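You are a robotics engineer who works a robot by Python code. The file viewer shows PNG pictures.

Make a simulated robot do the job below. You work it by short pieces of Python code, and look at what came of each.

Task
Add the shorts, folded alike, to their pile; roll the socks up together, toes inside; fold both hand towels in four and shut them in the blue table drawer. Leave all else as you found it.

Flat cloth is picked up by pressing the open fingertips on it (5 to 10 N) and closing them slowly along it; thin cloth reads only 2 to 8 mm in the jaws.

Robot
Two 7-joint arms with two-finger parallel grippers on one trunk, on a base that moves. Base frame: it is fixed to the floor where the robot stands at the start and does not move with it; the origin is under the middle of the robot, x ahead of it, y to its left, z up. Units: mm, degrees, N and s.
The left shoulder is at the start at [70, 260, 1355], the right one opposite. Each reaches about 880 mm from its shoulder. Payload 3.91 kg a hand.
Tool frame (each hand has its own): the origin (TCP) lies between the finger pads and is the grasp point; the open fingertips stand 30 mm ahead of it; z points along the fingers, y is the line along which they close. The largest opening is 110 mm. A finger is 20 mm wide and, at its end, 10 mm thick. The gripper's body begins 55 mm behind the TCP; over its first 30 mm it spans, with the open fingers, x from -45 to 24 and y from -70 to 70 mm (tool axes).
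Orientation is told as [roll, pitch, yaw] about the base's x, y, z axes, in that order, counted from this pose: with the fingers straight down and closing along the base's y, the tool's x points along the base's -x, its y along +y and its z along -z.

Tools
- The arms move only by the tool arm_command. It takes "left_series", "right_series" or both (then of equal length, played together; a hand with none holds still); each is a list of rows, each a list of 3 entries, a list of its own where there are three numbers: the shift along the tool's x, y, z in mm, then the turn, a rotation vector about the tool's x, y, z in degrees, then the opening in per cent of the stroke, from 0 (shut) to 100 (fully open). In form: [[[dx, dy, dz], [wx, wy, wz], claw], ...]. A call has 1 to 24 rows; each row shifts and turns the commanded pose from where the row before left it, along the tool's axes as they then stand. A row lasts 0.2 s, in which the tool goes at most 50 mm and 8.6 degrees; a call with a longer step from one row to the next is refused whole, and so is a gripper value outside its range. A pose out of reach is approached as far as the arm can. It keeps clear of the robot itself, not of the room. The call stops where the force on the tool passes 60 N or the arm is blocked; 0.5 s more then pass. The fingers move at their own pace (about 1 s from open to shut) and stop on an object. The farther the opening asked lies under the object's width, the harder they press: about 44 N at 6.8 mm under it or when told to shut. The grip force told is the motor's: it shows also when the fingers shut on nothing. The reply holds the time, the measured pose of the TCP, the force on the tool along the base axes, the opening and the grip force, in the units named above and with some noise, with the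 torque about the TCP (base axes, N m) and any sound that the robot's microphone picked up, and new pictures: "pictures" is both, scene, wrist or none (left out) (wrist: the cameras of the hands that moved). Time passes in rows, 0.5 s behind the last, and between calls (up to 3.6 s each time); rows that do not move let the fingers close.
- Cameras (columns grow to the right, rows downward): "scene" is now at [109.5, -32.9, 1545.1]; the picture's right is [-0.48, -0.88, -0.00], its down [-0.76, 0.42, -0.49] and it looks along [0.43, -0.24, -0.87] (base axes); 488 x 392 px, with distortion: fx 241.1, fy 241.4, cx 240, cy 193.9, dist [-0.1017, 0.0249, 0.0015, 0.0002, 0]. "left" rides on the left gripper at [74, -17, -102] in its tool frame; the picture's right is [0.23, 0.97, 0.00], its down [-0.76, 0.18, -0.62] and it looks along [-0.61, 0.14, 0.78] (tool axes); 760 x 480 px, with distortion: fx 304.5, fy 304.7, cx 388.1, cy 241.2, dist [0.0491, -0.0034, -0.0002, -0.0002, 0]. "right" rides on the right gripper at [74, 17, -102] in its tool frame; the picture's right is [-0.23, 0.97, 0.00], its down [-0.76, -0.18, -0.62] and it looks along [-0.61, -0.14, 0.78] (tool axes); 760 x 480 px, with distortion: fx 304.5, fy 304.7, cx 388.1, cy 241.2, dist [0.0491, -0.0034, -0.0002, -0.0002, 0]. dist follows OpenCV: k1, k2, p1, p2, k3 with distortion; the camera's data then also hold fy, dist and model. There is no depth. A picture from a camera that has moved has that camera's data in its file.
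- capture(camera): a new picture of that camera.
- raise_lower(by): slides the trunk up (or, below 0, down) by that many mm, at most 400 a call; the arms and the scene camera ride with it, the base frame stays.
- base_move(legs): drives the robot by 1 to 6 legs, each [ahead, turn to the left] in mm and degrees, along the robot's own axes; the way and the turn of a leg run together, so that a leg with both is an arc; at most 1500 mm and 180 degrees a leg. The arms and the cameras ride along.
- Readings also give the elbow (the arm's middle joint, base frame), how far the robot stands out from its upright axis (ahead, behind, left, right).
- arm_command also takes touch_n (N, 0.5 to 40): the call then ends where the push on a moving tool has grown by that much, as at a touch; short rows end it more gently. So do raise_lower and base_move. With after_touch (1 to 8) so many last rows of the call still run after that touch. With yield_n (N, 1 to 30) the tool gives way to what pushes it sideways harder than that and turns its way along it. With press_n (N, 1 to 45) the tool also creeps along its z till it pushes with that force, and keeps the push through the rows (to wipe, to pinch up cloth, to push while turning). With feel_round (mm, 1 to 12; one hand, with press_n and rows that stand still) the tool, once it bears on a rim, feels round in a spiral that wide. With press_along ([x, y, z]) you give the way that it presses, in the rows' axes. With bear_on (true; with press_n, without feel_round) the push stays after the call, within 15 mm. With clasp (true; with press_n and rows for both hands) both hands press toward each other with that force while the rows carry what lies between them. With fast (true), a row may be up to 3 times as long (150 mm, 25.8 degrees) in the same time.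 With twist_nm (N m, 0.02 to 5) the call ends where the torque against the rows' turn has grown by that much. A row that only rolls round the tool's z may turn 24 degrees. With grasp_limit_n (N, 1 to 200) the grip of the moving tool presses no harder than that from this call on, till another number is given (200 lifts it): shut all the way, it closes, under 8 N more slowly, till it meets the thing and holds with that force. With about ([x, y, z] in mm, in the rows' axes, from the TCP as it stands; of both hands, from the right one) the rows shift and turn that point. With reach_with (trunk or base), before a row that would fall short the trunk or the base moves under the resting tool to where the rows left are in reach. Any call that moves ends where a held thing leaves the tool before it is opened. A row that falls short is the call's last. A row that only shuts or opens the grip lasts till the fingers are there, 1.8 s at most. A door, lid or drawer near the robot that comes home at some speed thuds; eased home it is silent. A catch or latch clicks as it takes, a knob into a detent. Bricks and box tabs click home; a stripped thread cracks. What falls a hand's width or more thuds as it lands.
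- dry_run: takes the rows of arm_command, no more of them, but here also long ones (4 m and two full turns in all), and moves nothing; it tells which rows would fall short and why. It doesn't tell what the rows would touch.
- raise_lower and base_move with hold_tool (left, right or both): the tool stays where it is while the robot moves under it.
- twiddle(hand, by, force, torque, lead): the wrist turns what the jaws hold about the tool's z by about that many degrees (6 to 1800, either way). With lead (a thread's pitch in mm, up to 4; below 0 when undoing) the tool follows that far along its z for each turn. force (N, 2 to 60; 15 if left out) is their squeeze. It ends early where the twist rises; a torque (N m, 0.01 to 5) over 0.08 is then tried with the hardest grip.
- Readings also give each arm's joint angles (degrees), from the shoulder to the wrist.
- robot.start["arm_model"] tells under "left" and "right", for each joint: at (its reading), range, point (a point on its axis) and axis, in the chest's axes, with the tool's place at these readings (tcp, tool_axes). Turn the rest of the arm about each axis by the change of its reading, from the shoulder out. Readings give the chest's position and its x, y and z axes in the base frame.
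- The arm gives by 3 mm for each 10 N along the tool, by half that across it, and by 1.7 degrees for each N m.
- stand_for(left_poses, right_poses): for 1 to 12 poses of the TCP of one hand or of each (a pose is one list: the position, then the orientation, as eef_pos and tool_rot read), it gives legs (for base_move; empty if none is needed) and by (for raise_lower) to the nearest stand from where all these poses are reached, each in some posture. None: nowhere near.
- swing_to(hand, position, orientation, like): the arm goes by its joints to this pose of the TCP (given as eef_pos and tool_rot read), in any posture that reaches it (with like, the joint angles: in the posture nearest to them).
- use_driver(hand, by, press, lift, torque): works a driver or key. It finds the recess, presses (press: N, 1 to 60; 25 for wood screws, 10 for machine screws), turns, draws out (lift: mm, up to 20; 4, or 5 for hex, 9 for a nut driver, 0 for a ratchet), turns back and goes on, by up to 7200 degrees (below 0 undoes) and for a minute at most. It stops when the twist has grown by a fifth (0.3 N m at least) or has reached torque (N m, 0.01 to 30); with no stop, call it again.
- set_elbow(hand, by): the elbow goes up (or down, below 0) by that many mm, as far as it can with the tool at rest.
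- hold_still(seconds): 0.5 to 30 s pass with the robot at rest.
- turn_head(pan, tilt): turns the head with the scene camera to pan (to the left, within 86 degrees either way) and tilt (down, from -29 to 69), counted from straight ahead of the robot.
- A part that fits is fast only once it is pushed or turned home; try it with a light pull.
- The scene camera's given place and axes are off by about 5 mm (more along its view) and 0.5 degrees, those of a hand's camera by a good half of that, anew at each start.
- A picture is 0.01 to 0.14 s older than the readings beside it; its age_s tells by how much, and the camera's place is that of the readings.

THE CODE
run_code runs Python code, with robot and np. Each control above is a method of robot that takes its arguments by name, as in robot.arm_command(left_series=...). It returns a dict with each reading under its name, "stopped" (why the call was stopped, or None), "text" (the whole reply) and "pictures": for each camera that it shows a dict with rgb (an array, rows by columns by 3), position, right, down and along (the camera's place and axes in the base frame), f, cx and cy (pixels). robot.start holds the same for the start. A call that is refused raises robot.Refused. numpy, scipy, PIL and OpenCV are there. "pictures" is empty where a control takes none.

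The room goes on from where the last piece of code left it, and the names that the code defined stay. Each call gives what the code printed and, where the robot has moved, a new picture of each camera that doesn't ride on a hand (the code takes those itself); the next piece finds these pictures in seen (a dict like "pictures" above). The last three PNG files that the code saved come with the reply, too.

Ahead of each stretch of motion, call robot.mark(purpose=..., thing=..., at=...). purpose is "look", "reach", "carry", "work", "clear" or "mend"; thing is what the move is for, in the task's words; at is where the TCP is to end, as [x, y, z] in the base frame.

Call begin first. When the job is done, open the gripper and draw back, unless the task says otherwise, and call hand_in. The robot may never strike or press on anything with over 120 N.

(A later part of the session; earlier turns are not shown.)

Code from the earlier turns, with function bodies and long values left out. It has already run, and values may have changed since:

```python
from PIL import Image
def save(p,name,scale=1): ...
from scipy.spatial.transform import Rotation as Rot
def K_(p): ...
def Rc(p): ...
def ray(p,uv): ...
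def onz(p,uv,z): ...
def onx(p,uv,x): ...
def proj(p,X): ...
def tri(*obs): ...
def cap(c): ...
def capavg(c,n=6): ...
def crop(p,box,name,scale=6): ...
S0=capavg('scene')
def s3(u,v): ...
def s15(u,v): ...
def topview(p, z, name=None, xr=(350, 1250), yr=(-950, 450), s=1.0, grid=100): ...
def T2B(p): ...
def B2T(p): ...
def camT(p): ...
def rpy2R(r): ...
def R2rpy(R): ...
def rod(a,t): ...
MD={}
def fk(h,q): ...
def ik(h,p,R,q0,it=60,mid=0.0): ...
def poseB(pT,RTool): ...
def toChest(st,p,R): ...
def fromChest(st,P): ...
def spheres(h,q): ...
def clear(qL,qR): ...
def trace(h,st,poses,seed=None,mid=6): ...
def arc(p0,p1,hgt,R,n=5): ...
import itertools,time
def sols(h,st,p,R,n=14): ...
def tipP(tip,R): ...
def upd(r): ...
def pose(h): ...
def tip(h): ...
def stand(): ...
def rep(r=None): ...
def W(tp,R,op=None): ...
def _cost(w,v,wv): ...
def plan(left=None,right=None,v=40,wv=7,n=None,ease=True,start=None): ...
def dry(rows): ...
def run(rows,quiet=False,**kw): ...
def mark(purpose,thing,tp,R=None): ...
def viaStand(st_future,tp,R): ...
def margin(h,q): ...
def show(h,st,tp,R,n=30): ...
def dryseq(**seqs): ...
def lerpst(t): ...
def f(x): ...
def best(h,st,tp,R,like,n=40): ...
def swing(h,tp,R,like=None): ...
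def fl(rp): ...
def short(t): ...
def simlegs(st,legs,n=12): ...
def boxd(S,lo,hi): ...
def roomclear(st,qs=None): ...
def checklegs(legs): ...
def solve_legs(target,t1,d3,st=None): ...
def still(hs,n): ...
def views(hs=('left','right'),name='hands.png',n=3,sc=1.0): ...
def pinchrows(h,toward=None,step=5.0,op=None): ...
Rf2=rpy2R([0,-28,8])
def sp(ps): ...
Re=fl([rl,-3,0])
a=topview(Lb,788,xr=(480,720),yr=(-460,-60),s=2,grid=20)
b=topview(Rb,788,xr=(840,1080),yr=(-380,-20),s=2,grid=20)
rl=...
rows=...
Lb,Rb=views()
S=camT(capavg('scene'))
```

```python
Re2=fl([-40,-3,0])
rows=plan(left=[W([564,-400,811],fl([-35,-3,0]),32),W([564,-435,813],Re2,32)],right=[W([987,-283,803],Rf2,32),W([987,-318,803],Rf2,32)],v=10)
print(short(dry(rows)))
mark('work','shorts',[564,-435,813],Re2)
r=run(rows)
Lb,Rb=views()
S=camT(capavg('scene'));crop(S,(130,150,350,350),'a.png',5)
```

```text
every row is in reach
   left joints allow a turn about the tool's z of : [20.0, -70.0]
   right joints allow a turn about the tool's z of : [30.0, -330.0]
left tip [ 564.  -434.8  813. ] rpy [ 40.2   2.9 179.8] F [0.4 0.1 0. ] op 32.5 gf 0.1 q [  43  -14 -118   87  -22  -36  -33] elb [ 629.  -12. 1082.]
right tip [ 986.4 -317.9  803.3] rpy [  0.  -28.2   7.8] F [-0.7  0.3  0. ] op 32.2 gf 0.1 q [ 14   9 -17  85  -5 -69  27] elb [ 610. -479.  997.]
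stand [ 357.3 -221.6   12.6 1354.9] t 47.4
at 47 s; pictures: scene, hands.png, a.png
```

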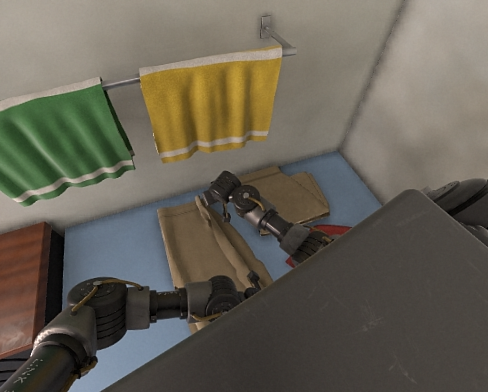

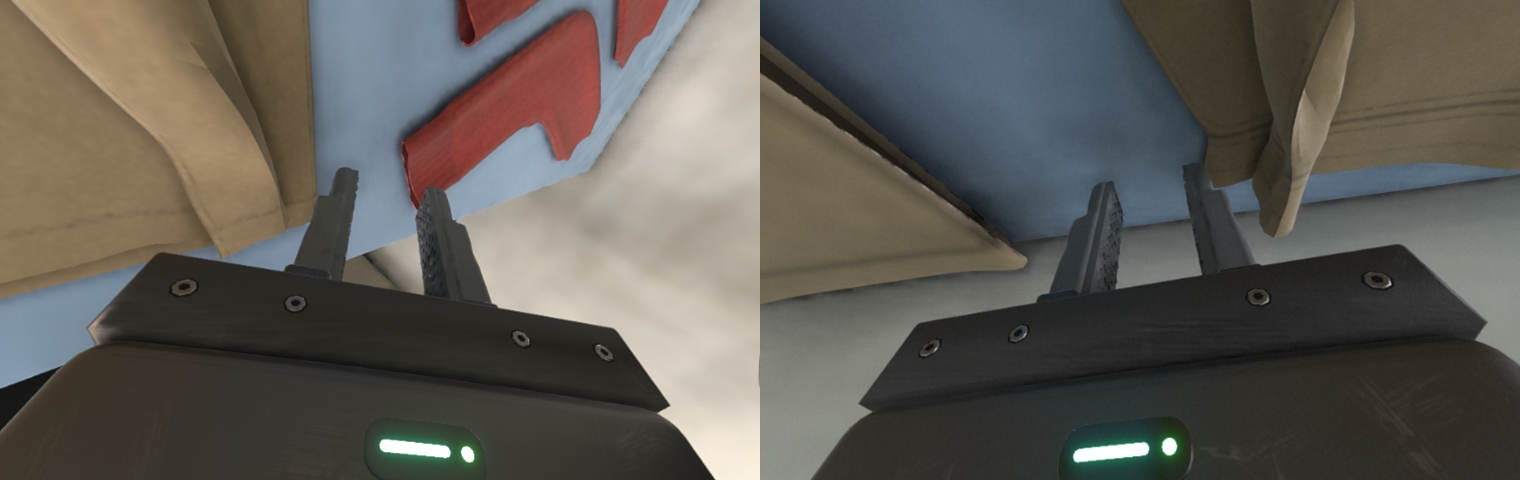

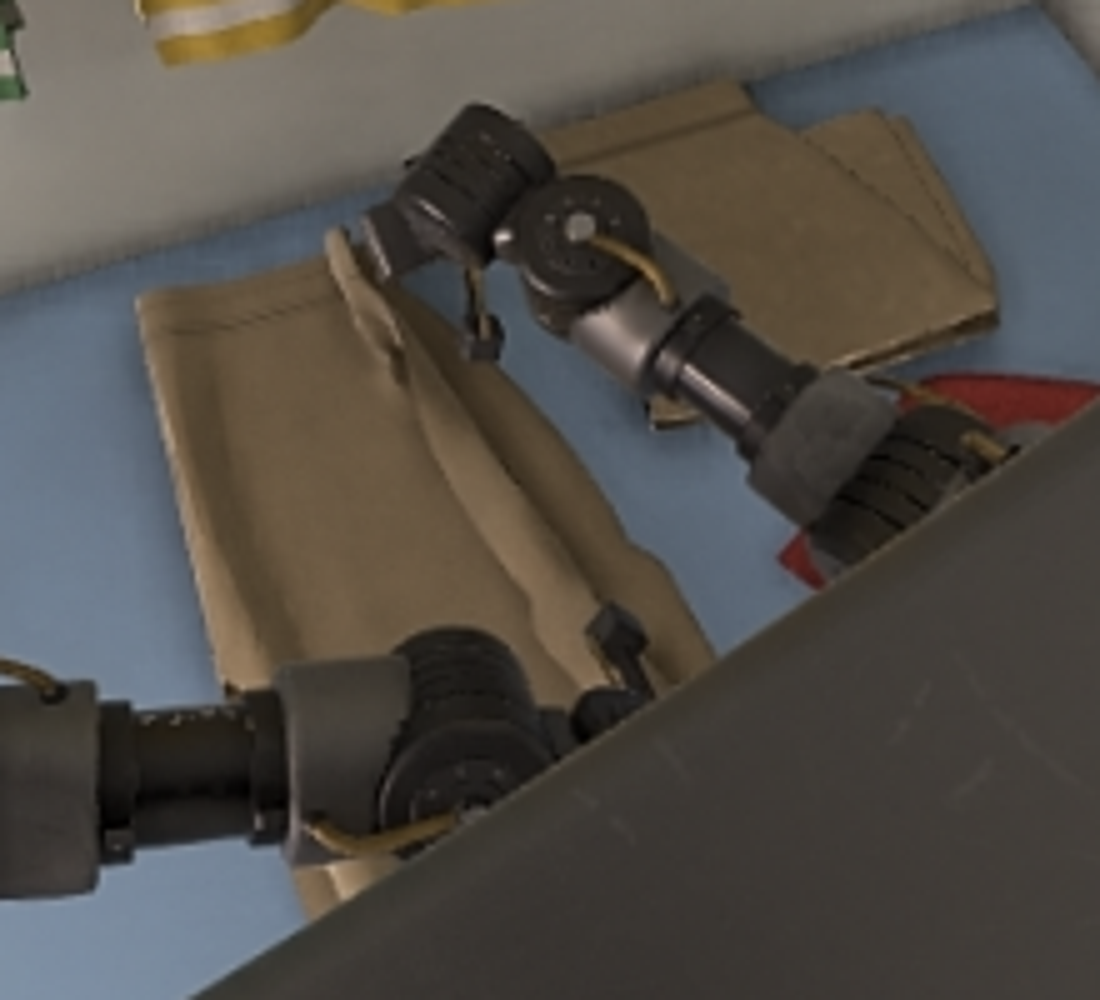

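```python
topview(S,792,'top.png',xr=(480,1100),yr=(-560,0),s=1.6,grid=50)
topview(Lb,792,'a.png',xr=(480,800),yr=(-520,-200),s=2.5,grid=50)
```

```text
at 47 s; pictures: top.png, a.png
```

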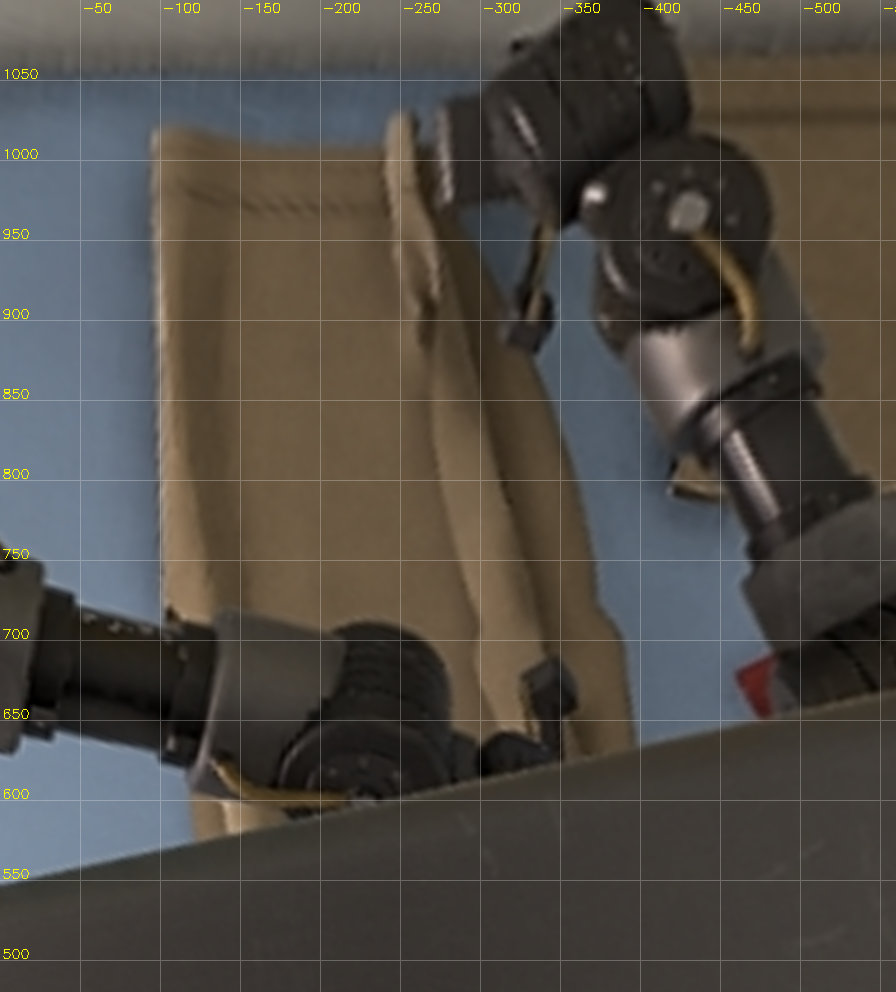

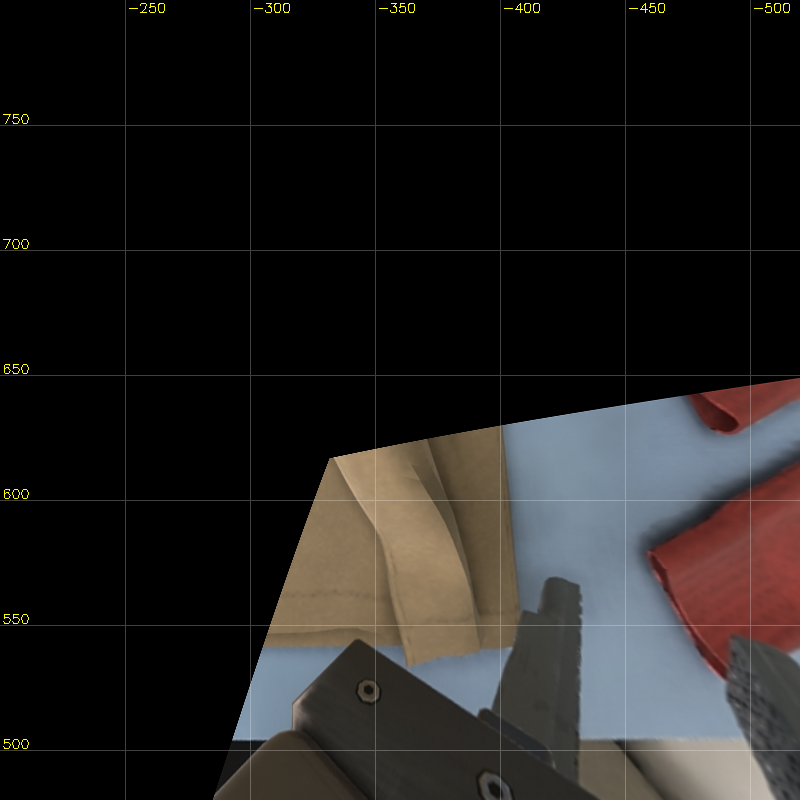

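```python
def Rmid(xs,t,yaw=0):
    # closing along a; tool x = xs*b; tilted forward by t
    z=np.array([np.sin(np.radians(t)),0,-np.cos(np.radians(t))]);x=np.array([0,xs,0.]);R=np.stack([x,np.cross(z,x),z],1)
    return Rot.from_euler('z',yaw,degrees=True).as_matrix()@R
st=stand()
def lst(a,b,t): return tuple(np.array(a)*(1-t)+np.array(b)*t)
for xs in (1,-1):
  for STP in [(425,-300,-15,1355),(425,-300,-28,1355),(357,-222,-28,1355)]:
    sl=[(st,[570,-380,870],fl([-30,0,0])),(st,[680,-120,870],fl([0,0,45*xs])),(st,[770,-120,850],Rmid(xs,0)),(st,[770,-120,785],Rmid(xs,0)),(st,[770,-120,900],Rmid(xs,25)),(st,[780,-120,1040],Rmid(xs,60)),(lst(st,STP,.5),[800,-280,1040],Rmid(xs,65)),(STP,[840,-445,1045],Rmid(xs,75)),(STP,[1020,-445,1035],Rmid(xs,88)),(STP,[920,-445,930],Rmid(xs,75)),(STP,[800,-445,835],Rmid(xs,55)),(STP,[750,-445,870],Rmid(xs,55))]
    print('L',xs,STP,short(dryseq(left=sl)))
    sr=[(st,[950,-330,870],Rf2),(st,[800,-400,870],rpy2R([0,0,-45*xs])),(st,[770,-345,850],Rmid(xs,0)),(st,[770,-345,785],Rmid(xs,0)),(st,[770,-345,900],Rmid(xs,25)),(st,[780,-345,1040],Rmid(xs,60)),(lst(st,STP,.5),[800,-505,1040],Rmid(xs,65)),(STP,[840,-670,1045],Rmid(xs,75)),(STP,[1020,-670,1035],Rmid(xs,88)),(STP,[920,-670,930],Rmid(xs,75)),(STP,[800,-670,835],Rmid(xs,55)),(STP,[750,-670,870],Rmid(xs,55))]
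    print('   both',xs,short(dryseq(left=sl,right=sr)))
```

```text
L 1 (425, -300, -15, 1355) left : row 6, 7, 8, 9, 10, 11, 12 (row 6: joint 2, 5 at its end ; short by 67.0 mm and 19.0 degrees; the last pose is in reach with the trunk moved by 50.0 mm; )
   both 1 left : row 6, 7, 8, 9, 10, 11, 12 (row 6: joint 2, 5 at its end ; short by 67.0 mm and 19.0 degrees; the last pose is in reach with the trunk moved by 50.0 mm; )
right : row 2, 3, 6, 7, 8, 9, 10, 11, 12 (row 2: joint 6 at its end ; short by 12.0 mm and 5.0 degrees; another posture of the arm reaches the last pose; )
L 1 (425, -300, -28, 1355) left : row 6, 7, 8, 9, 10, 11, 12 (row 6: joint 2, 5 at its end ; short by 67.0 mm and 19.0 degrees; no clear posture reaches the last pose from here; it does with the base -100.0 mm ahead and 0.0 to the left; it does with the tool turned by [-12.0, 2.0, -9.0] degrees about the base axes; )
   both 1 left : row 6, 7, 8, 9, 10, 11, 12 (row 6: joint 2, 5 at its end ; short by 67.0 mm and 19.0 degrees; no clear posture reaches the last pose from here; it does with the base -100.0 mm ahead and 0.0 to the left; it does with the tool turned by [-12.0, 2.0, -9.0] degrees about the base axes; )
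right : row 2, 3, 6, 7, 8, 9, 10, 11, 12 (row 2: joint 6 at its end ; short by 12.0 mm and 5.0 degrees; another posture of the arm reaches the last pose; )
L 1 (357, -222, -28, 1355) left : row 6, 7, 8, 9, 10, 11, 12 (row 6: joint 2, 5 at its end ; short by 67.0 mm and 19.0 degrees; another posture of the arm reaches the last pose; )
   both 1 left : row 6, 7, 8, 9, 10, 11, 12 (row 6: joint 2, 5 at its end ; short by 67.0 mm and 19.0 degrees; another posture of the arm reaches the last pose; )
right : row 2, 3, 6, 7, 8, 9, 10, 11, 12 (row 2: joint 6 at its end ; short by 12.0 mm and 5.0 degrees; another posture of the arm reaches the last pose; )
L -1 (425, -300, -15, 1355) left : row 6, 7, 8, 9, 10, 11, 12 (row 6: joint 2, 5 at its end ; short by 67.0 mm and 19.0 degrees; no clear posture reaches the last pose from here; it does with the base -100.0 mm ahead and 0.0 to the left; it does with the tool turned by [-7.0, -5.0, -12.0] degrees about the base axes; )
   both -1 left : row 6, 7, 8, 9, 10, 11, 12 (row 6: joint 2, 5 at its end ; short by 67.0 mm and 19.0 degrees; no clear posture reaches the last pose from here; it does with the base -100.0 mm ahead and 0.0 to the left; it does with the tool turned by [-7.0, -5.0, -12.0] degrees about the base axes; )
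right : row 6, 7, 8, 9, 10, 11, 12 (row 6: joint 3, 5 at its end ; short by 115.0 mm and 32.0 degrees; another posture of the arm reaches the last pose; )
L -1 (425, -300, -28, 1355) left : row 6, 7, 8, 9, 10, 11, 12 (row 6: joint 2, 5 at its end ; short by 67.0 mm and 19.0 degrees; no clear posture reaches the last pose from here; it does with the base -100.0 mm ahead and 0.0 to the left; it does with the tool turned by [-12.0, 2.0, -9.0] degrees about the base axes; )
   both -1 left : row 6, 7, 8, 9, 10, 11, 12 (row 6: joint 2, 5 at its end ; short by 67.0 mm and 19.0 degrees; no clear posture reaches the last pose from here; it does with the base -100.0 mm ahead and 0.0 to the left; it does with the tool turned by [-12.0, 2.0, -9.0] degrees about the base axes; )
right : row 6, 7, 8, 9, 10, 11, 12 (row 6: joint 3, 5 at its end ; short by 115.0 mm and 32.0 degrees; another posture of the arm reaches the last pose; )
L -1 (357, -222, -28, 1355) left : row 6, 7, 8, 9, 10, 11, 12 (row 6: joint 2, 5 at its end ; short by 67.0 mm and 19.0 degrees; another posture of the arm reaches the last pose; )
   both -1 left : row 6, 7, 8, 9, 10, 11, 12 (row 6: joint 2, 5 at its end ; short by 67.0 mm and 19.0 degrees; another posture of the arm reaches the last pose; )
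right : row 6, 7, 8, 9 (row 6: joint 3, 5 at its end ; short by 115.0 mm and 32.0 degrees; another posture of the arm reaches the last pose; )
at 47 s; pictures: scene
```

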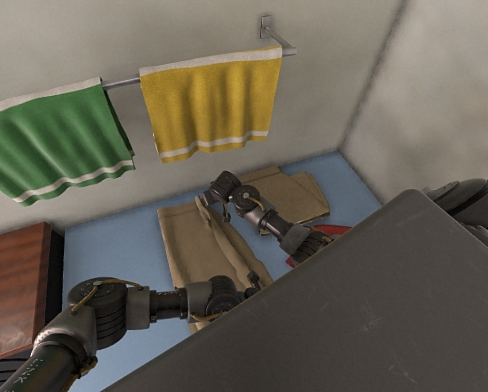

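```python
def Rm2(xs,t,side=0):
    # as Rmid, with the fingers leaned sideways (about the closing axis) toward +b by side
    R=Rmid(xs,t);y=R[:,1]
    for s in (1,-1):
        R2=Rot.from_rotvec(s*np.radians(abs(side))*y).as_matrix()@R
        if R2[1,2]*side>=0: return R2
def qscore(h,q):
    m=MD[h];lo=m['lo'].copy();hi=m['hi'].copy();lo[1]=-8 if q[0]<40 else -14
    return np.minimum(q-lo,hi-q)[:6].min()
def bestq(h,st,tp,R,fam='down',n=8):
    out=[]
    for s in ([20,10,-20,90,0,-60,0],[30,30,-45,100,-10,-50,0],[30,5,-60,100,40,-60,0],[10,10,0,100,-30,-60,0],[45,30,-70,100,-45,-40,0],[50,0,-95,90,-30,-40,0]):
        s=np.array(s,float)
        m=MD[h];lo7,hi7=m['lo'][6],m['hi'][6];m['lo'][6]=-400;m['hi'][6]=400
        x,Rx,P,A=fk(h,s)
        q,e=ik(h,*toChest(st,tipP(tp,R),R),s,it=40)
        m['lo'][6]=lo7;m['hi'][6]=hi7
        if e<1.5: out.append(q)
    if not out: return None,-99
    q=max(out,key=lambda q:qscore(h,q));return q,qscore(h,q)
res=[];t0=time.time()
for a0,b0,psi,zc in itertools.product((250,320,390),(-280,),(-15,-25,-35),(1355,1420)):
    st_=(a0,b0,psi,zc)
    sL=[bestq('left',st_,tp,Rm2(1,t,-25))[1] for tp,t in(([870,-445,1045],50),([1020,-445,1030],70),([800,-445,830],45))]
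    sR=[bestq('right',st_,tp,Rm2(-1,t,0))[1] for tp,t in(([870,-670,1045],50),([1020,-670,1030],70),([800,-670,830],45))]
    res.append((min(sL+sR),st_,np.round(sL),np.round(sR)))
res.sort(key=lambda r:-r[0])
for r in res[:10]:print(r)
print(time.time()-t0)
```

```text
(np.float64(26.578433258392188), (250, -280, -15, 1355), array([30., 27., 27.]), array([46., 38., 53.]))
(np.float64(25.016702196114878), (320, -280, -15, 1355), array([28., 30., 25.]), array([32., 49., 47.]))
(np.float64(24.80595090672924), (320, -280, -25, 1355), array([25., 42., 32.]), array([42., 33., 48.]))
(np.float64(23.564815181734915), (320, -280, -25, 1420), array([32., 39., 24.]), array([47., 29., 43.]))
(np.float64(19.330224826239032), (390, -280, -25, 1420), array([23., 27., 19.]), array([35., 39., 44.]))
(np.float64(18.83834749572604), (250, -280, -25, 1355), array([34., 42., 37.]), array([41., 19., 39.]))
(np.float64(18.168450605744084), (390, -280, -15, 1355), array([22., 28., 18.]), array([19., 47., 38.]))
(np.float64(15.99657597322495), (390, -280, -35, 1420), array([16., 26., 21.]), array([43., 25., 40.]))
(np.float64(15.927179136391157), (250, -280, -15, 1420), array([31., 23., 16.]), array([52., 32., 47.]))
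(np.float64(15.827416681751473), (320, -280, -15, 1420), array([31., 27., 16.]), array([39., 44., 47.]))
1.478930950164795
at 47 s; pictures: none, as the robot has not moved
```

```python
for psi in (12.6,0,-12,-20,-28):
  for zc in (1355,1420):
    st_=(355,-224,psi,zc)
    KL=[([770,-120,785],0),([775,-120,900],20),([800,-120,1020],45),([860,-280,1045],50),([900,-445,1045],55),([1020,-445,1030],70),([800,-445,830],45)]
    a=[bestq('left',st_,tp,Rm2(1,t,-22)) for tp,t in KL]
    b=[bestq('right',st_,np.array(tp)+[0,-225,0],Rm2(-1,t,sd)) for (tp,t),sd in zip(KL,[0]*7)]
    print(psi,zc,np.round([x[1] for x in a]),np.round([x[1] for x in b]))
    if psi==-20 and zc==1355:
        for x,y in zip(a,b): print('    ',None if x[0] is None else x[0].round(),None if y[0] is None else y[0].round())
```

```text
12.6 1355 [ 22.  23.  15.  15. -99. -99. -13.] [  4.  11. -99. -99.  18.  39.  37.]
12.6 1420 [ 25.  37.  23.  19. -99. -99. -99.] [17. 24.  7.  7. 25. 48. 49.]
0 1355 [28. 23.  5. 20.  5.  1.  2.] [ 3. 11.  7.  7. 24. 46. 39.]
0 1420 [37. 33. 14. 30.  5. -3. -7.] [16. 17. 15. 15. 30. 55. 52.]
-12 1355 [ 37.  14. -99.  16.  17.  16.  12.] [ 3.  5. 14. 13. 32. 56. 45.]
-12 1420 [46. 25.  7. 23. 17. 13.  3.] [16. 10. 23. 23. 39. 57. 57.]
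-20 1355 [ 36.   9. -99.   9.  26.  26.  18.] [ 6.  3. 18. 20. 39. 49. 50.]
     [ 23.  51. -62. 108. -48. -30.  45.] [ 51.  -5. -82.  61. -78. -39.  39.]
     [ 41.  60. -86. 135. -33. -55.  50.] [ 68.  -0. -98.  99. -81. -43.  78.]
     None [ 39.  12. -79. 123.  10. -97. -36.]
     [ 53.  35. -89. 135.   3. -93.   9.] [ 65.  30. -78. 119. -64. -62.  43.]
     [ 55.  12. -81. 106. -17. -89.  19.] [ 39.  41. -39. 105. -42. -43. -13.]
     [  66.   12. -107.   85.   31.  -70.   -6.] [ 61.  35. -85.  79.   4. -25. -14.]
     [  42.    4. -109.   85.   36.  -73.   -2.] [ 24.  44. -56.  94. -13. -33. -29.]
-20 1420 [48. 21.  3. 17. 25. 23.  9.] [ 7.  7. 28. 30. 45. 45. 49.]
-28 1355 [ 32.   6. -99.   3.  21.  32.  23.] [-1.  5. 12. 28. 47. 37. 51.]
-28 1420 [ 44.  18. -99.  12.  27.  31.  15.] [-4. 10. 19. 37. 50. 32. 47.]
at 47 s; pictures: none, as the robot has not moved
```

```python
mark('clear','shorts',tip('right')+[0,0,65],pose('right')[1])
r=upd(robot.raise_lower(by=65));rep(r)
RL=Rm2(1,0,-22);Rs=rpy2R([-15,-22,0])
rows=plan(left=[W([620,-280,890],fl([-28,0,25]),50),W([720,-110,880],fl([-22,0,65]),70),W([768,-70,850],RL,70)],
          right=[W([930,-320,870],Rf2,15),W([830,-265,855],Rs,0),W([792,-243,815],Rs,0)],v=42,wv=8)
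print(len(rows['left']),short(dry(rows)))
```

```text
left tip [ 563.3 -435.3  877.2] rpy [ 40.1   2.9 179.8] F [0.1 0.3 0.4] op 32.5 gf 0.1 q [  43  -14 -118   87  -21  -36  -33] elb [ 630.  -13. 1148.]
right tip [ 986.4 -318.4  867.9] rpy [  0.  -28.2   7.8] F [-0.7  0.4 -0.2] op 32.2 gf 0.1 q [ 14   9 -17  85  -6 -69  28] elb [ 610. -482. 1063.]
stand [ 357.3 -221.6   12.6 1420.5] t 48.7
15 every row is in reach
at 49 s; pictures: scene
```

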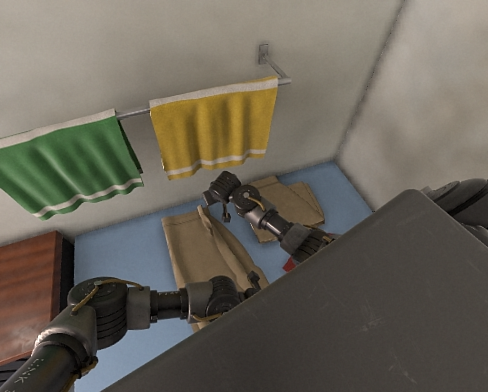

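```python
mark('mend','shorts',[792,-243,815],Rs)
r=run(rows)
Lb,Rb=views()
S=camT(capavg('scene'));crop(S,(130,170,350,370),'a.png',5)
topview(Rb,792,'top.png',xr=(680,1080),yr=(-440,-60),s=2,grid=20)
```

```text
left joints allow a turn about the tool's z of : [240.0, -150.0]
   right joints allow a turn about the tool's z of : [150.0, -320.0]
left tip [768.6 -70.6 850.6] rpy [ -0.2 -22.2 -89.8] F [0.1 0.3 0.3] op 70.7 gf 0.1 q [ 49  21 -82  82 -60 -19  34] elb [ 620.  214. 1182.]
right tip [ 792.4 -243.1  816.1] rpy [-15.4 -21.9   0.2] F [0.1 0.1 0. ] op 0.0 gf 33.7 q [ 22  12 -77  87  24 -95  64] elb [ 642. -477. 1075.]
stand [ 357.3 -221.6   12.6 1419.5] t 52.2
at 52 s; pictures: scene, hands.png, a.png, top.png
```

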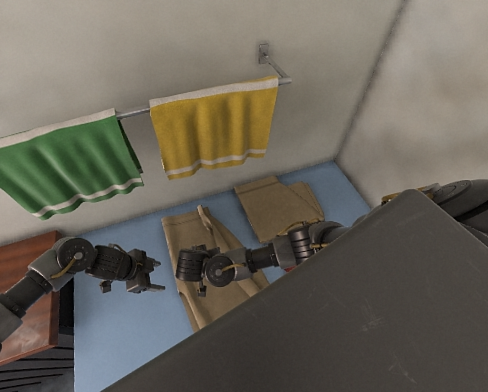

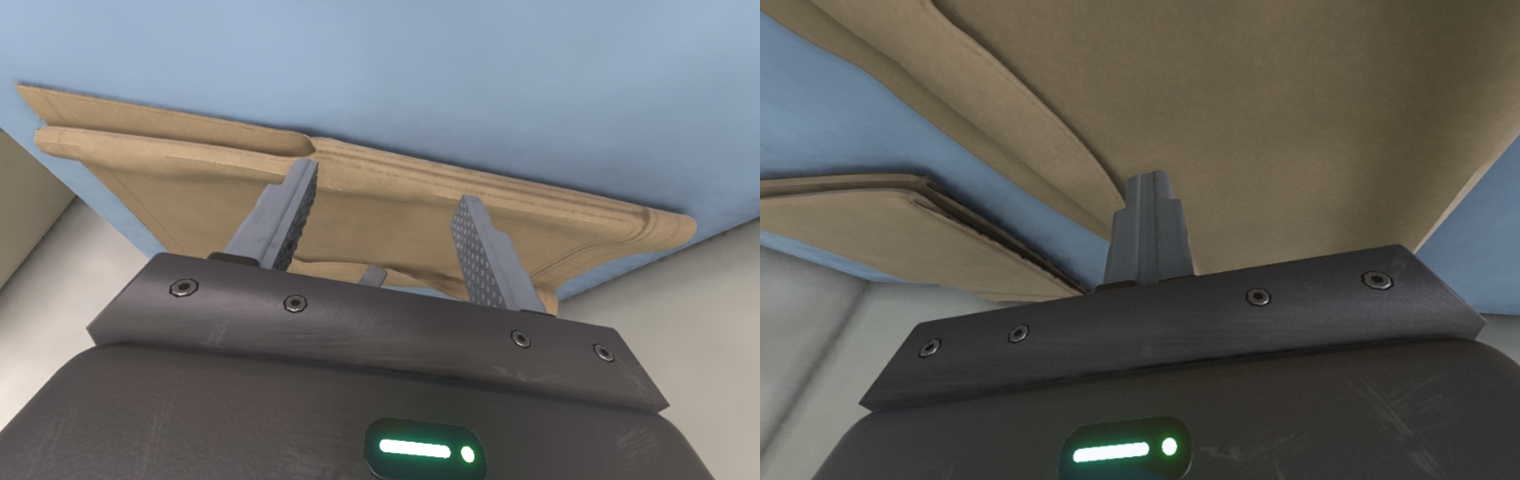

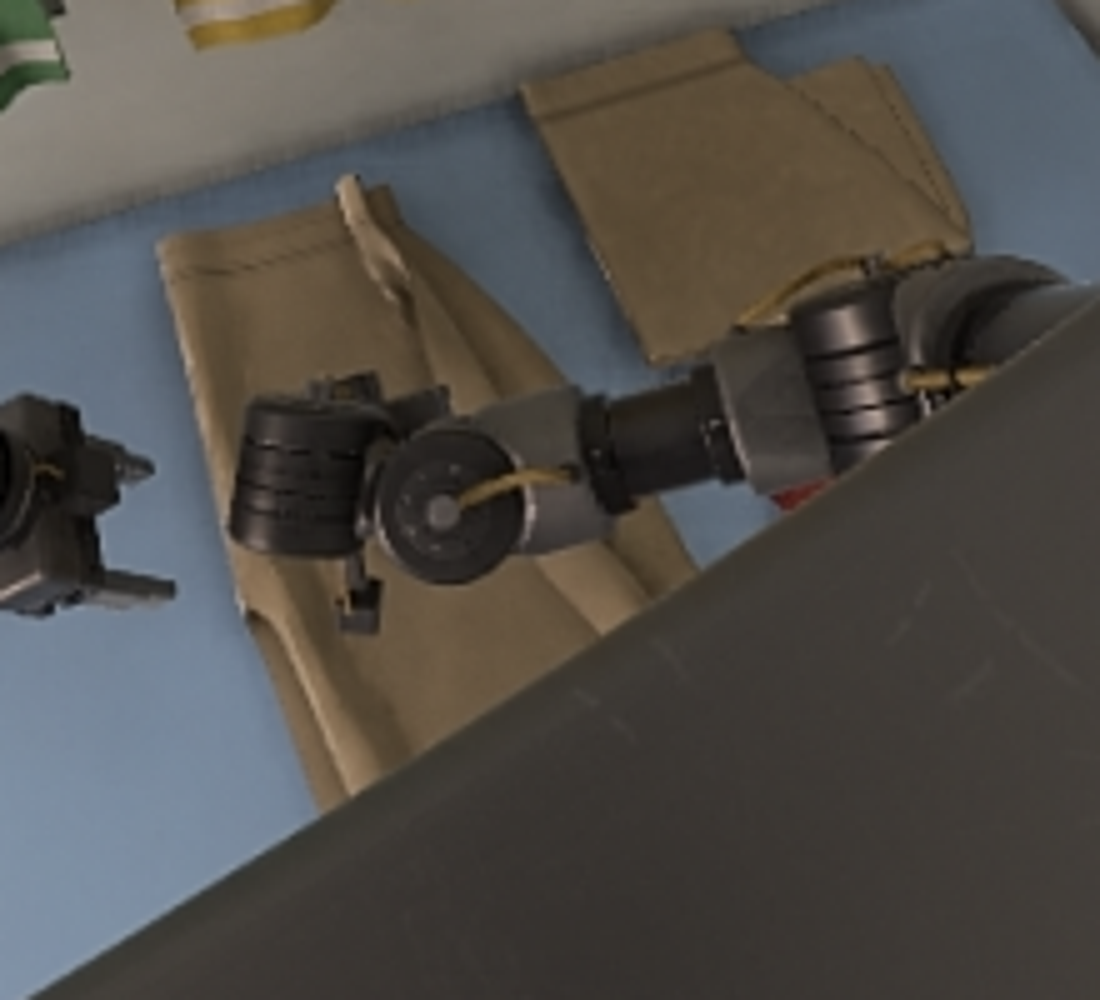

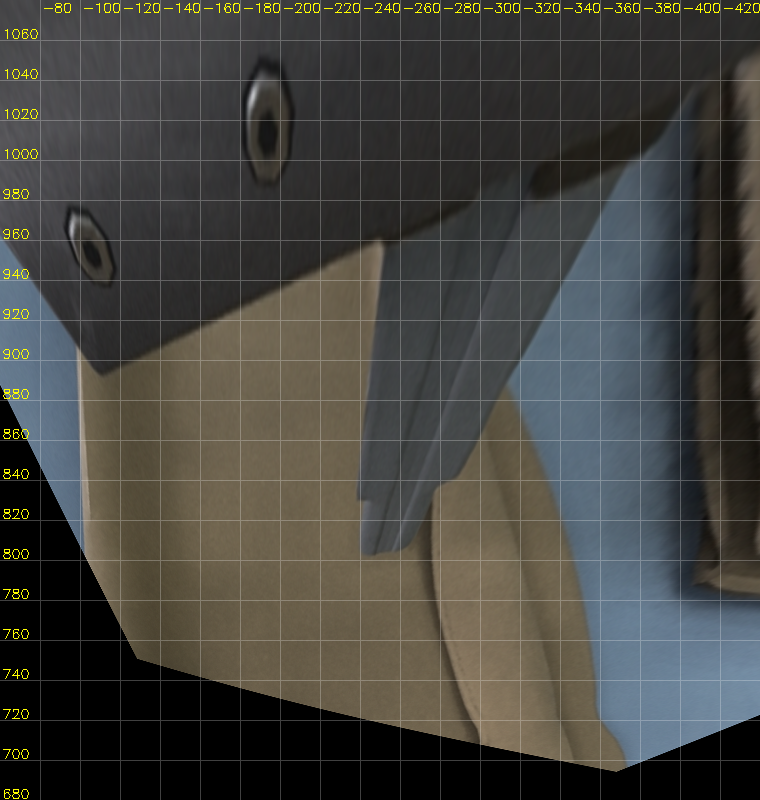

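```python
Rs=rpy2R([2,-18,0])
rows=plan(right=[W([780,-250,792],Rs,0)],v=8,wv=5)
r=run(rows,touch_n=3)
z=tip('right')[2]
mark('mend','shorts',[775,-385,z],Rs)
rows=plan(right=[W([776,-320,z],Rs,0),W([772,-385,z+1],Rs,0)],v=12)
r=run(rows)
Lb,Rb=views()
S=camT(capavg('scene'));crop(S,(130,170,350,370),'a.png',5)
```

```text
right joints allow a turn about the tool's z of : [100.0, -360.0]
left tip [768.8 -69.9 851. ] rpy [ -0.1 -22.1 -89.8] F [0.1 0.2 0.3] op 70.7 gf 0.0 q [ 49  21 -82  82 -60 -19  34] elb [ 620.  215. 1182.]
right tip [ 779.3 -249.7  792. ] rpy [  2.5 -18.   -0.1] F [-0.4 -0.   0.2] op 0.0 gf 33.9 q [  3  14 -48  94  12 -75  50] elb [ 541. -513. 1048.]
stand [ 357.3 -221.6   12.6 1419.5] t 54.0
   right joints allow a turn about the tool's z of : [100.0, -340.0]
left tip [769.  -70.  850.9] rpy [ -0.1 -22.1 -89.8] F [0.2 0.2 0.4] op 70.7 gf 0.1 q [ 49  21 -82  82 -60 -19  34] elb [ 620.  214. 1183.]
right tip [ 772.3 -385.8  793.2] rpy [  1.8 -17.7   0.1] F [-0.2  0.5  0.1] op 0.0 gf 33.9 q [-12  18 -20 104  -8 -70  46] elb [ 460. -575. 1060.]
stand [ 357.3 -221.6   12.6 1420. ] t 57.0
at 57 s; pictures: scene, hands.png, a.png
```

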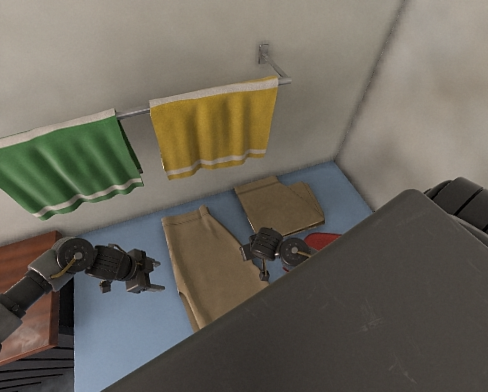

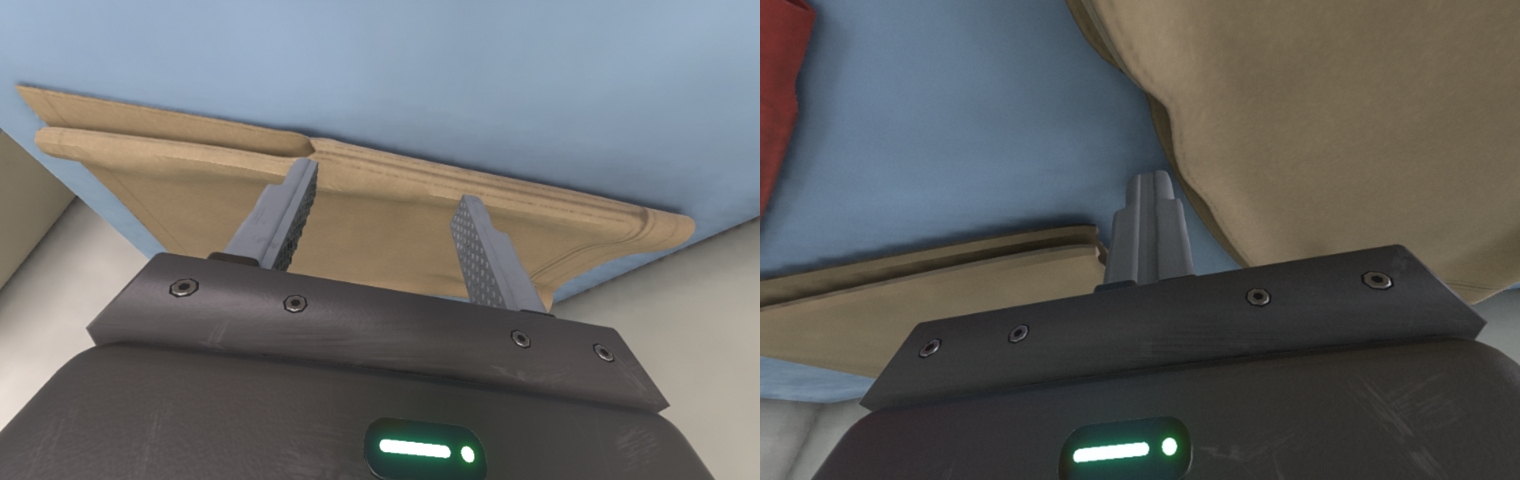

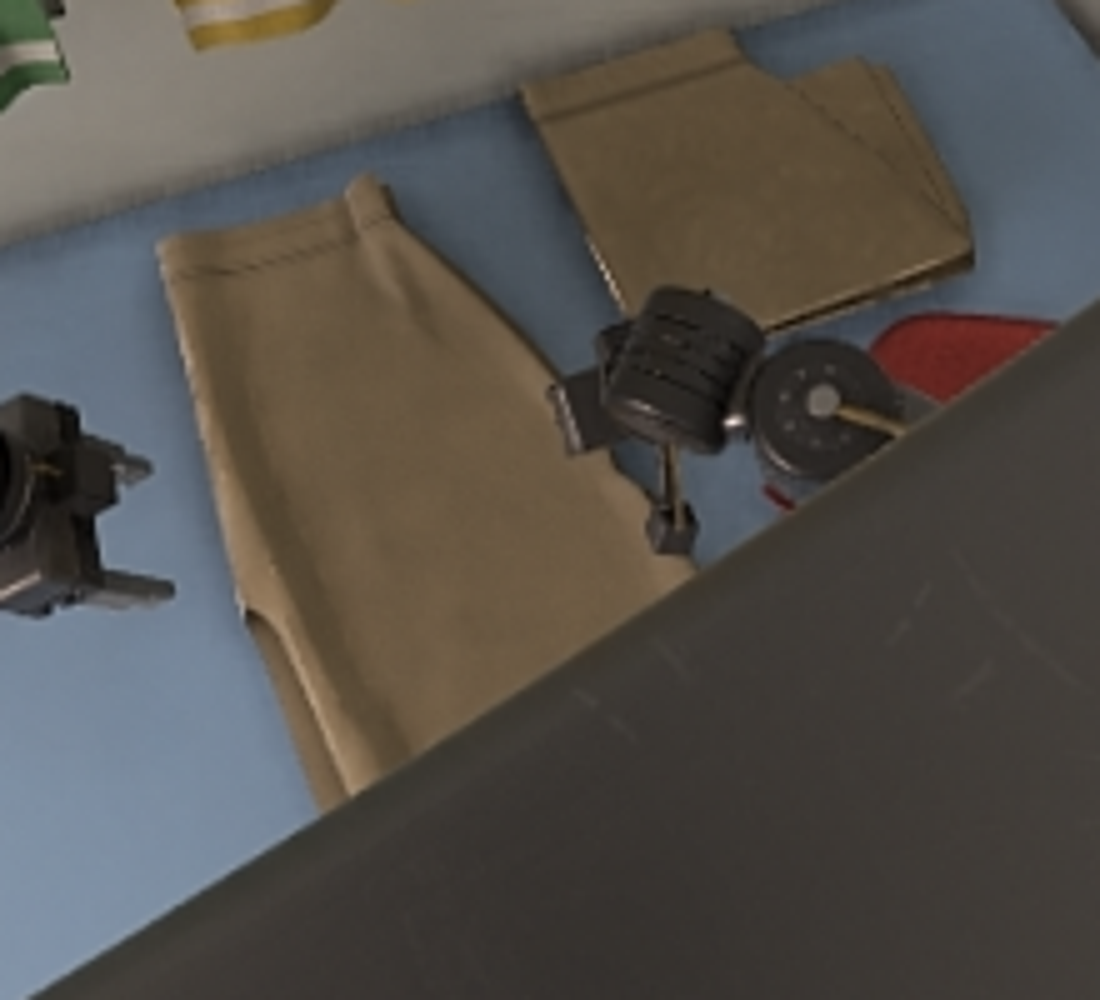

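```python
S3=camT(capavg('scene',10))
crop(S3,(225,165,335,250),'a.png',12)
crop(S0,(168,68,268,130),'b.png',12)
topview(S3,795,'top.png',xr=(480,1100),yr=(-820,0),s=1.6,grid=50)
```

```text
at 57 s; pictures: a.png, b.png, top.png
```

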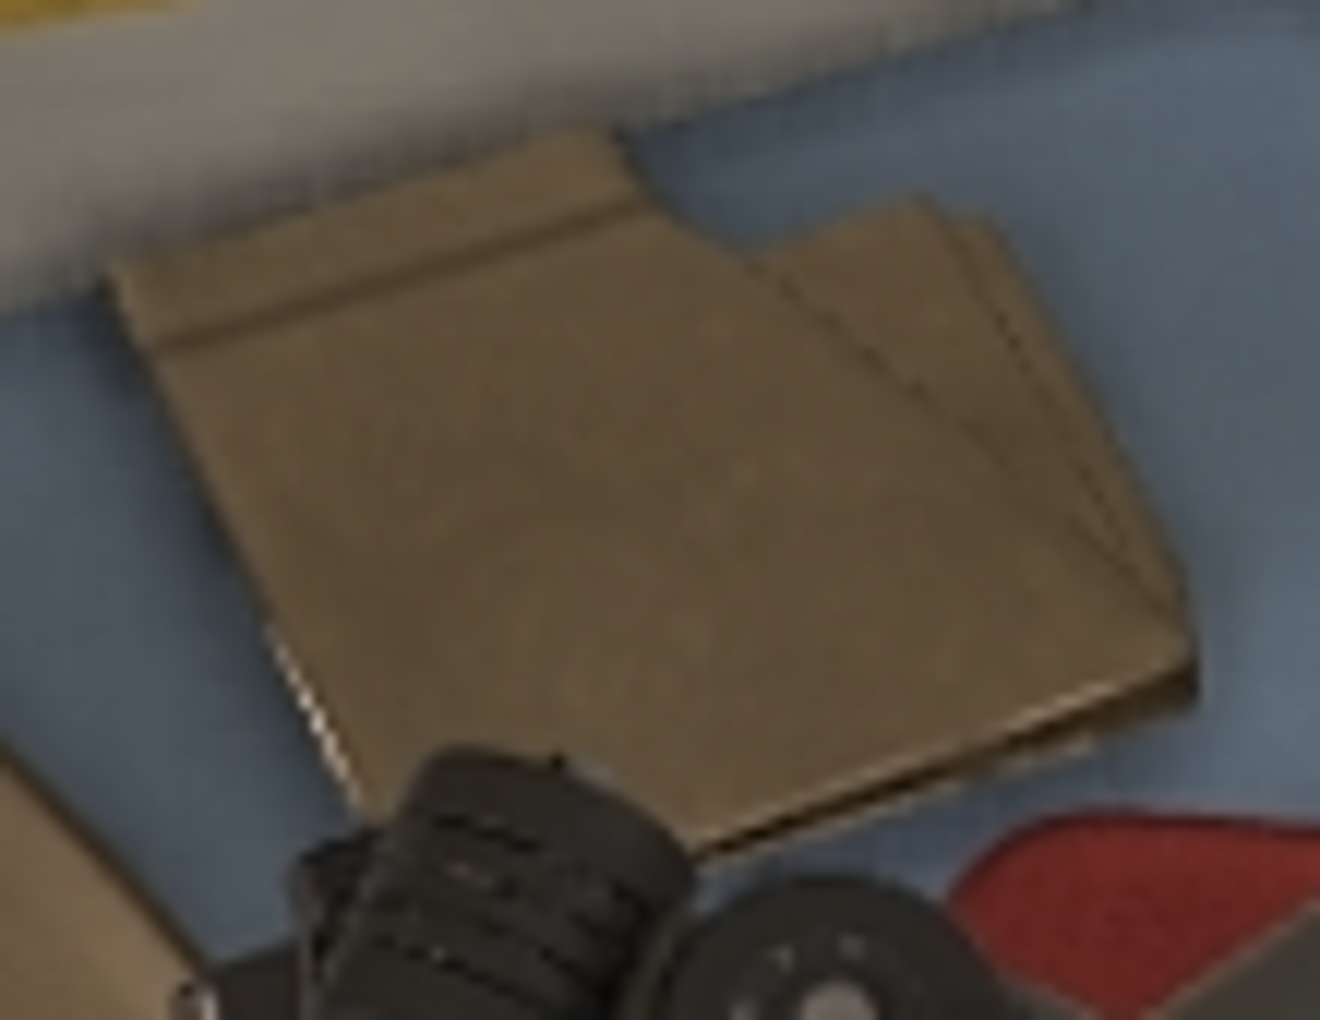

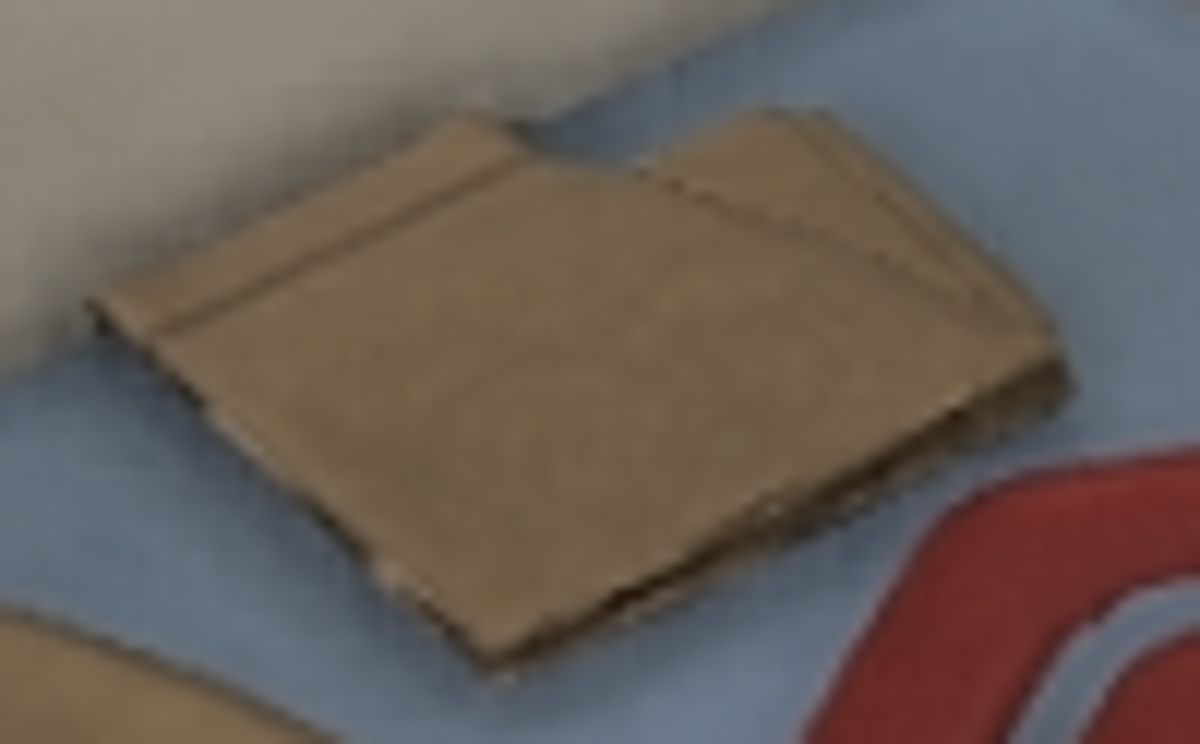

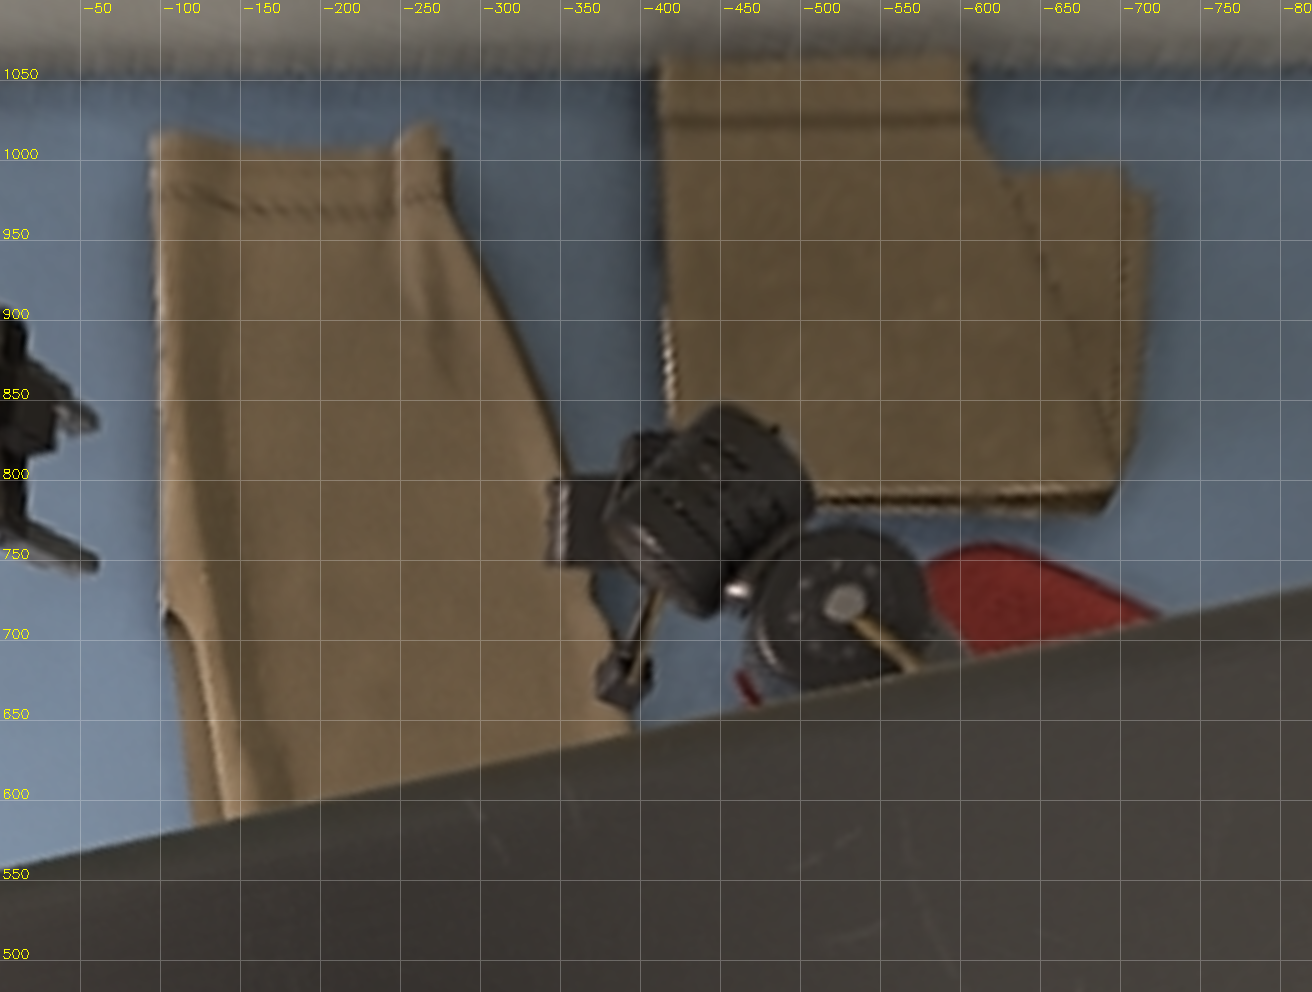

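```python
st=stand()
def rot_about(st,d,tp,R):
    Rz=Rot.from_euler('z',d,degrees=True).as_matrix();c=np.array([st[0],st[1],0]);return Rz@(np.array(tp,float)-c)+c,Rz@R
for pe,sr_ in((-15,15),(-20,15),(-20,5),(-25,15)):
    STP=(st[0],st[1],pe,st[3])
    K=[(st,[760,0,850],0),(st,[752,0,787],0),(st,[760,0,900],12),(st,[800,0,990],30),(st,[860,0,1060],45),(STP,[880,-270,1060],50),(STP,[960,-313,1055],65),(STP,[1045,-313,1035],72),(STP,[950,-313,960],62),(STP,[818,-313,830],48),(STP,[770,-313,870],48)]
    sl=[(s,np.array(p)+[0,-128,0],Rm2(1,t,-22)) for s,p,t in K]
    sr=[(s,np.array(p)+[0,-338,0],Rm2(-1,t,sr_)) for s,p,t in K]
    print(pe,sr_,short(dryseq(left=sl,right=sr)))
```

```text
-15 15 right : row 6 (row 6: the arm can't take that pose from this posture; short by 141.0 mm and 27.0 degrees; another posture of the arm reaches the last pose; )
-20 15 right : row 6 (row 6: the arm can't take that pose from this posture; short by 161.0 mm and 33.0 degrees; another posture of the arm reaches the last pose; )
-20 5 right : row 6, 7, 8, 9, 10, 11 (row 6: the arm would meet the robot's body; short by 99.0 mm and 20.0 degrees; another posture of the arm reaches the last pose; )
-25 15 right : row 6 (row 6: the arm can't take that pose from this posture; short by 191.0 mm and 37.0 degrees; another posture of the arm reaches the last pose; )
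at 57 s; pictures: scene
```

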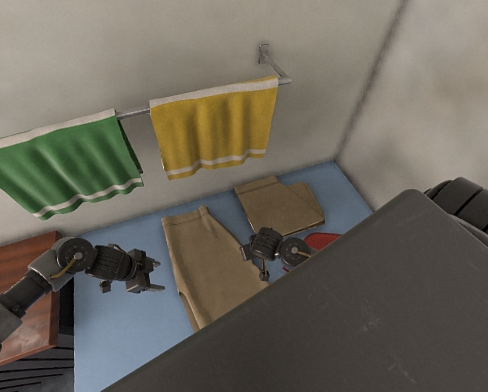

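```python
for p1,pe,sr_ in((12.6,-18,15),(0,-18,15),(-8,-18,15),(-18,-18,15),(-18,-18,25),(-8,-18,25),(-15,-15,20)):
    S1_=(st[0],st[1],p1,st[3]);STP=(st[0],st[1],pe,st[3])
    K=[(lst(st,S1_,.5),[765,0,850],0),(S1_,[760,0,850],0),(S1_,[752,0,787],0),(S1_,[760,0,900],12),(S1_,[790,0,990],25),(S1_,[840,-40,1060],40),(lst(S1_,STP,.33),[860,-120,1060],45),(lst(S1_,STP,.66),[880,-200,1060],50),(STP,[900,-280,1060],55),(STP,[960,-313,1055],65),(STP,[1045,-313,1035],72),(STP,[950,-313,960],62),(STP,[818,-313,830],48),(STP,[770,-313,870],48)]
    sl=[(s,np.array(p)+[0,-128,0],Rm2(1,t,-22)) for s,p,t in K]
    sr=[(s,np.array(p)+[0,-338,0],Rm2(-1,t,sr_)) for s,p,t in K]
    print(p1,pe,sr_,short(dryseq(left=sl,right=sr)))
```

```text
12.6 -18 15 every row is in reach
0 -18 15 every row is in reach
-8 -18 15 every row is in reach
-18 -18 15 every row is in reach
-18 -18 25 every row is in reach
-8 -18 25 every row is in reach
-15 -15 20 every row is in reach
at 57 s; pictures: scene
```

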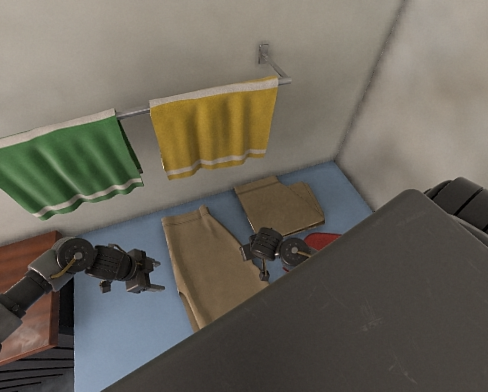

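```python
RL=Rm2(1,0,-18);RR=Rm2(-1,0,12)
gl=np.array([752,-126,788.]);gr=np.array([752,-342,788.])
rows=plan(left=[W([762,-85,848],RL,75),W([755,-112,835],RL,80),W(gl-28*RL[:,2],RL,80)],right=[W([768,-378,835],rpy2R([0,-14,20]),25),W([756,-358,840],Rm2(-1,0,10)@Rot.from_euler('z',15,degrees=True).as_matrix(),80),W(gr-28*RR[:,2],RR,80)],v=35,wv=8)
print(len(rows['left']),short(dry(rows)))
mark('reach','shorts',gr,RR)
r=run(rows)
Lb,Rb=views()
a=topview(Lb,795,xr=(640,860),yr=(-220,-40),s=3,grid=20);b=topview(Rb,790,xr=(640,860),yr=(-430,-250),s=3,grid=20)
Image.fromarray(np.hstack([a,b])).save('top.png')
```

```text
13 every row is in reach
   left joints allow a turn about the tool's z of : [240.0, -190.0]
   right joints allow a turn about the tool's z of : [320.0, 0.0]
left tip [ 751.3 -117.7  814.3] rpy [ -0.2 -18.  -90.2] F [0.1 0.2 0.1] op 79.8 gf 0.1 q [ 46  13 -85  77 -58 -25  35] elb [ 626.  164. 1160.]
right tip [ 752.2 -347.   815.3] rpy [ -0.2 -12.1  90.2] F [-0.4  0.2  0.1] op 80.1 gf 0.1 q [  -8  -10    2  102   38  -93 -119] elb [ 453. -396. 1047.]
stand [ 357.3 -221.6   12.6 1420.2] t 62.4
at 62 s; pictures: scene, hands.png, top.png
```

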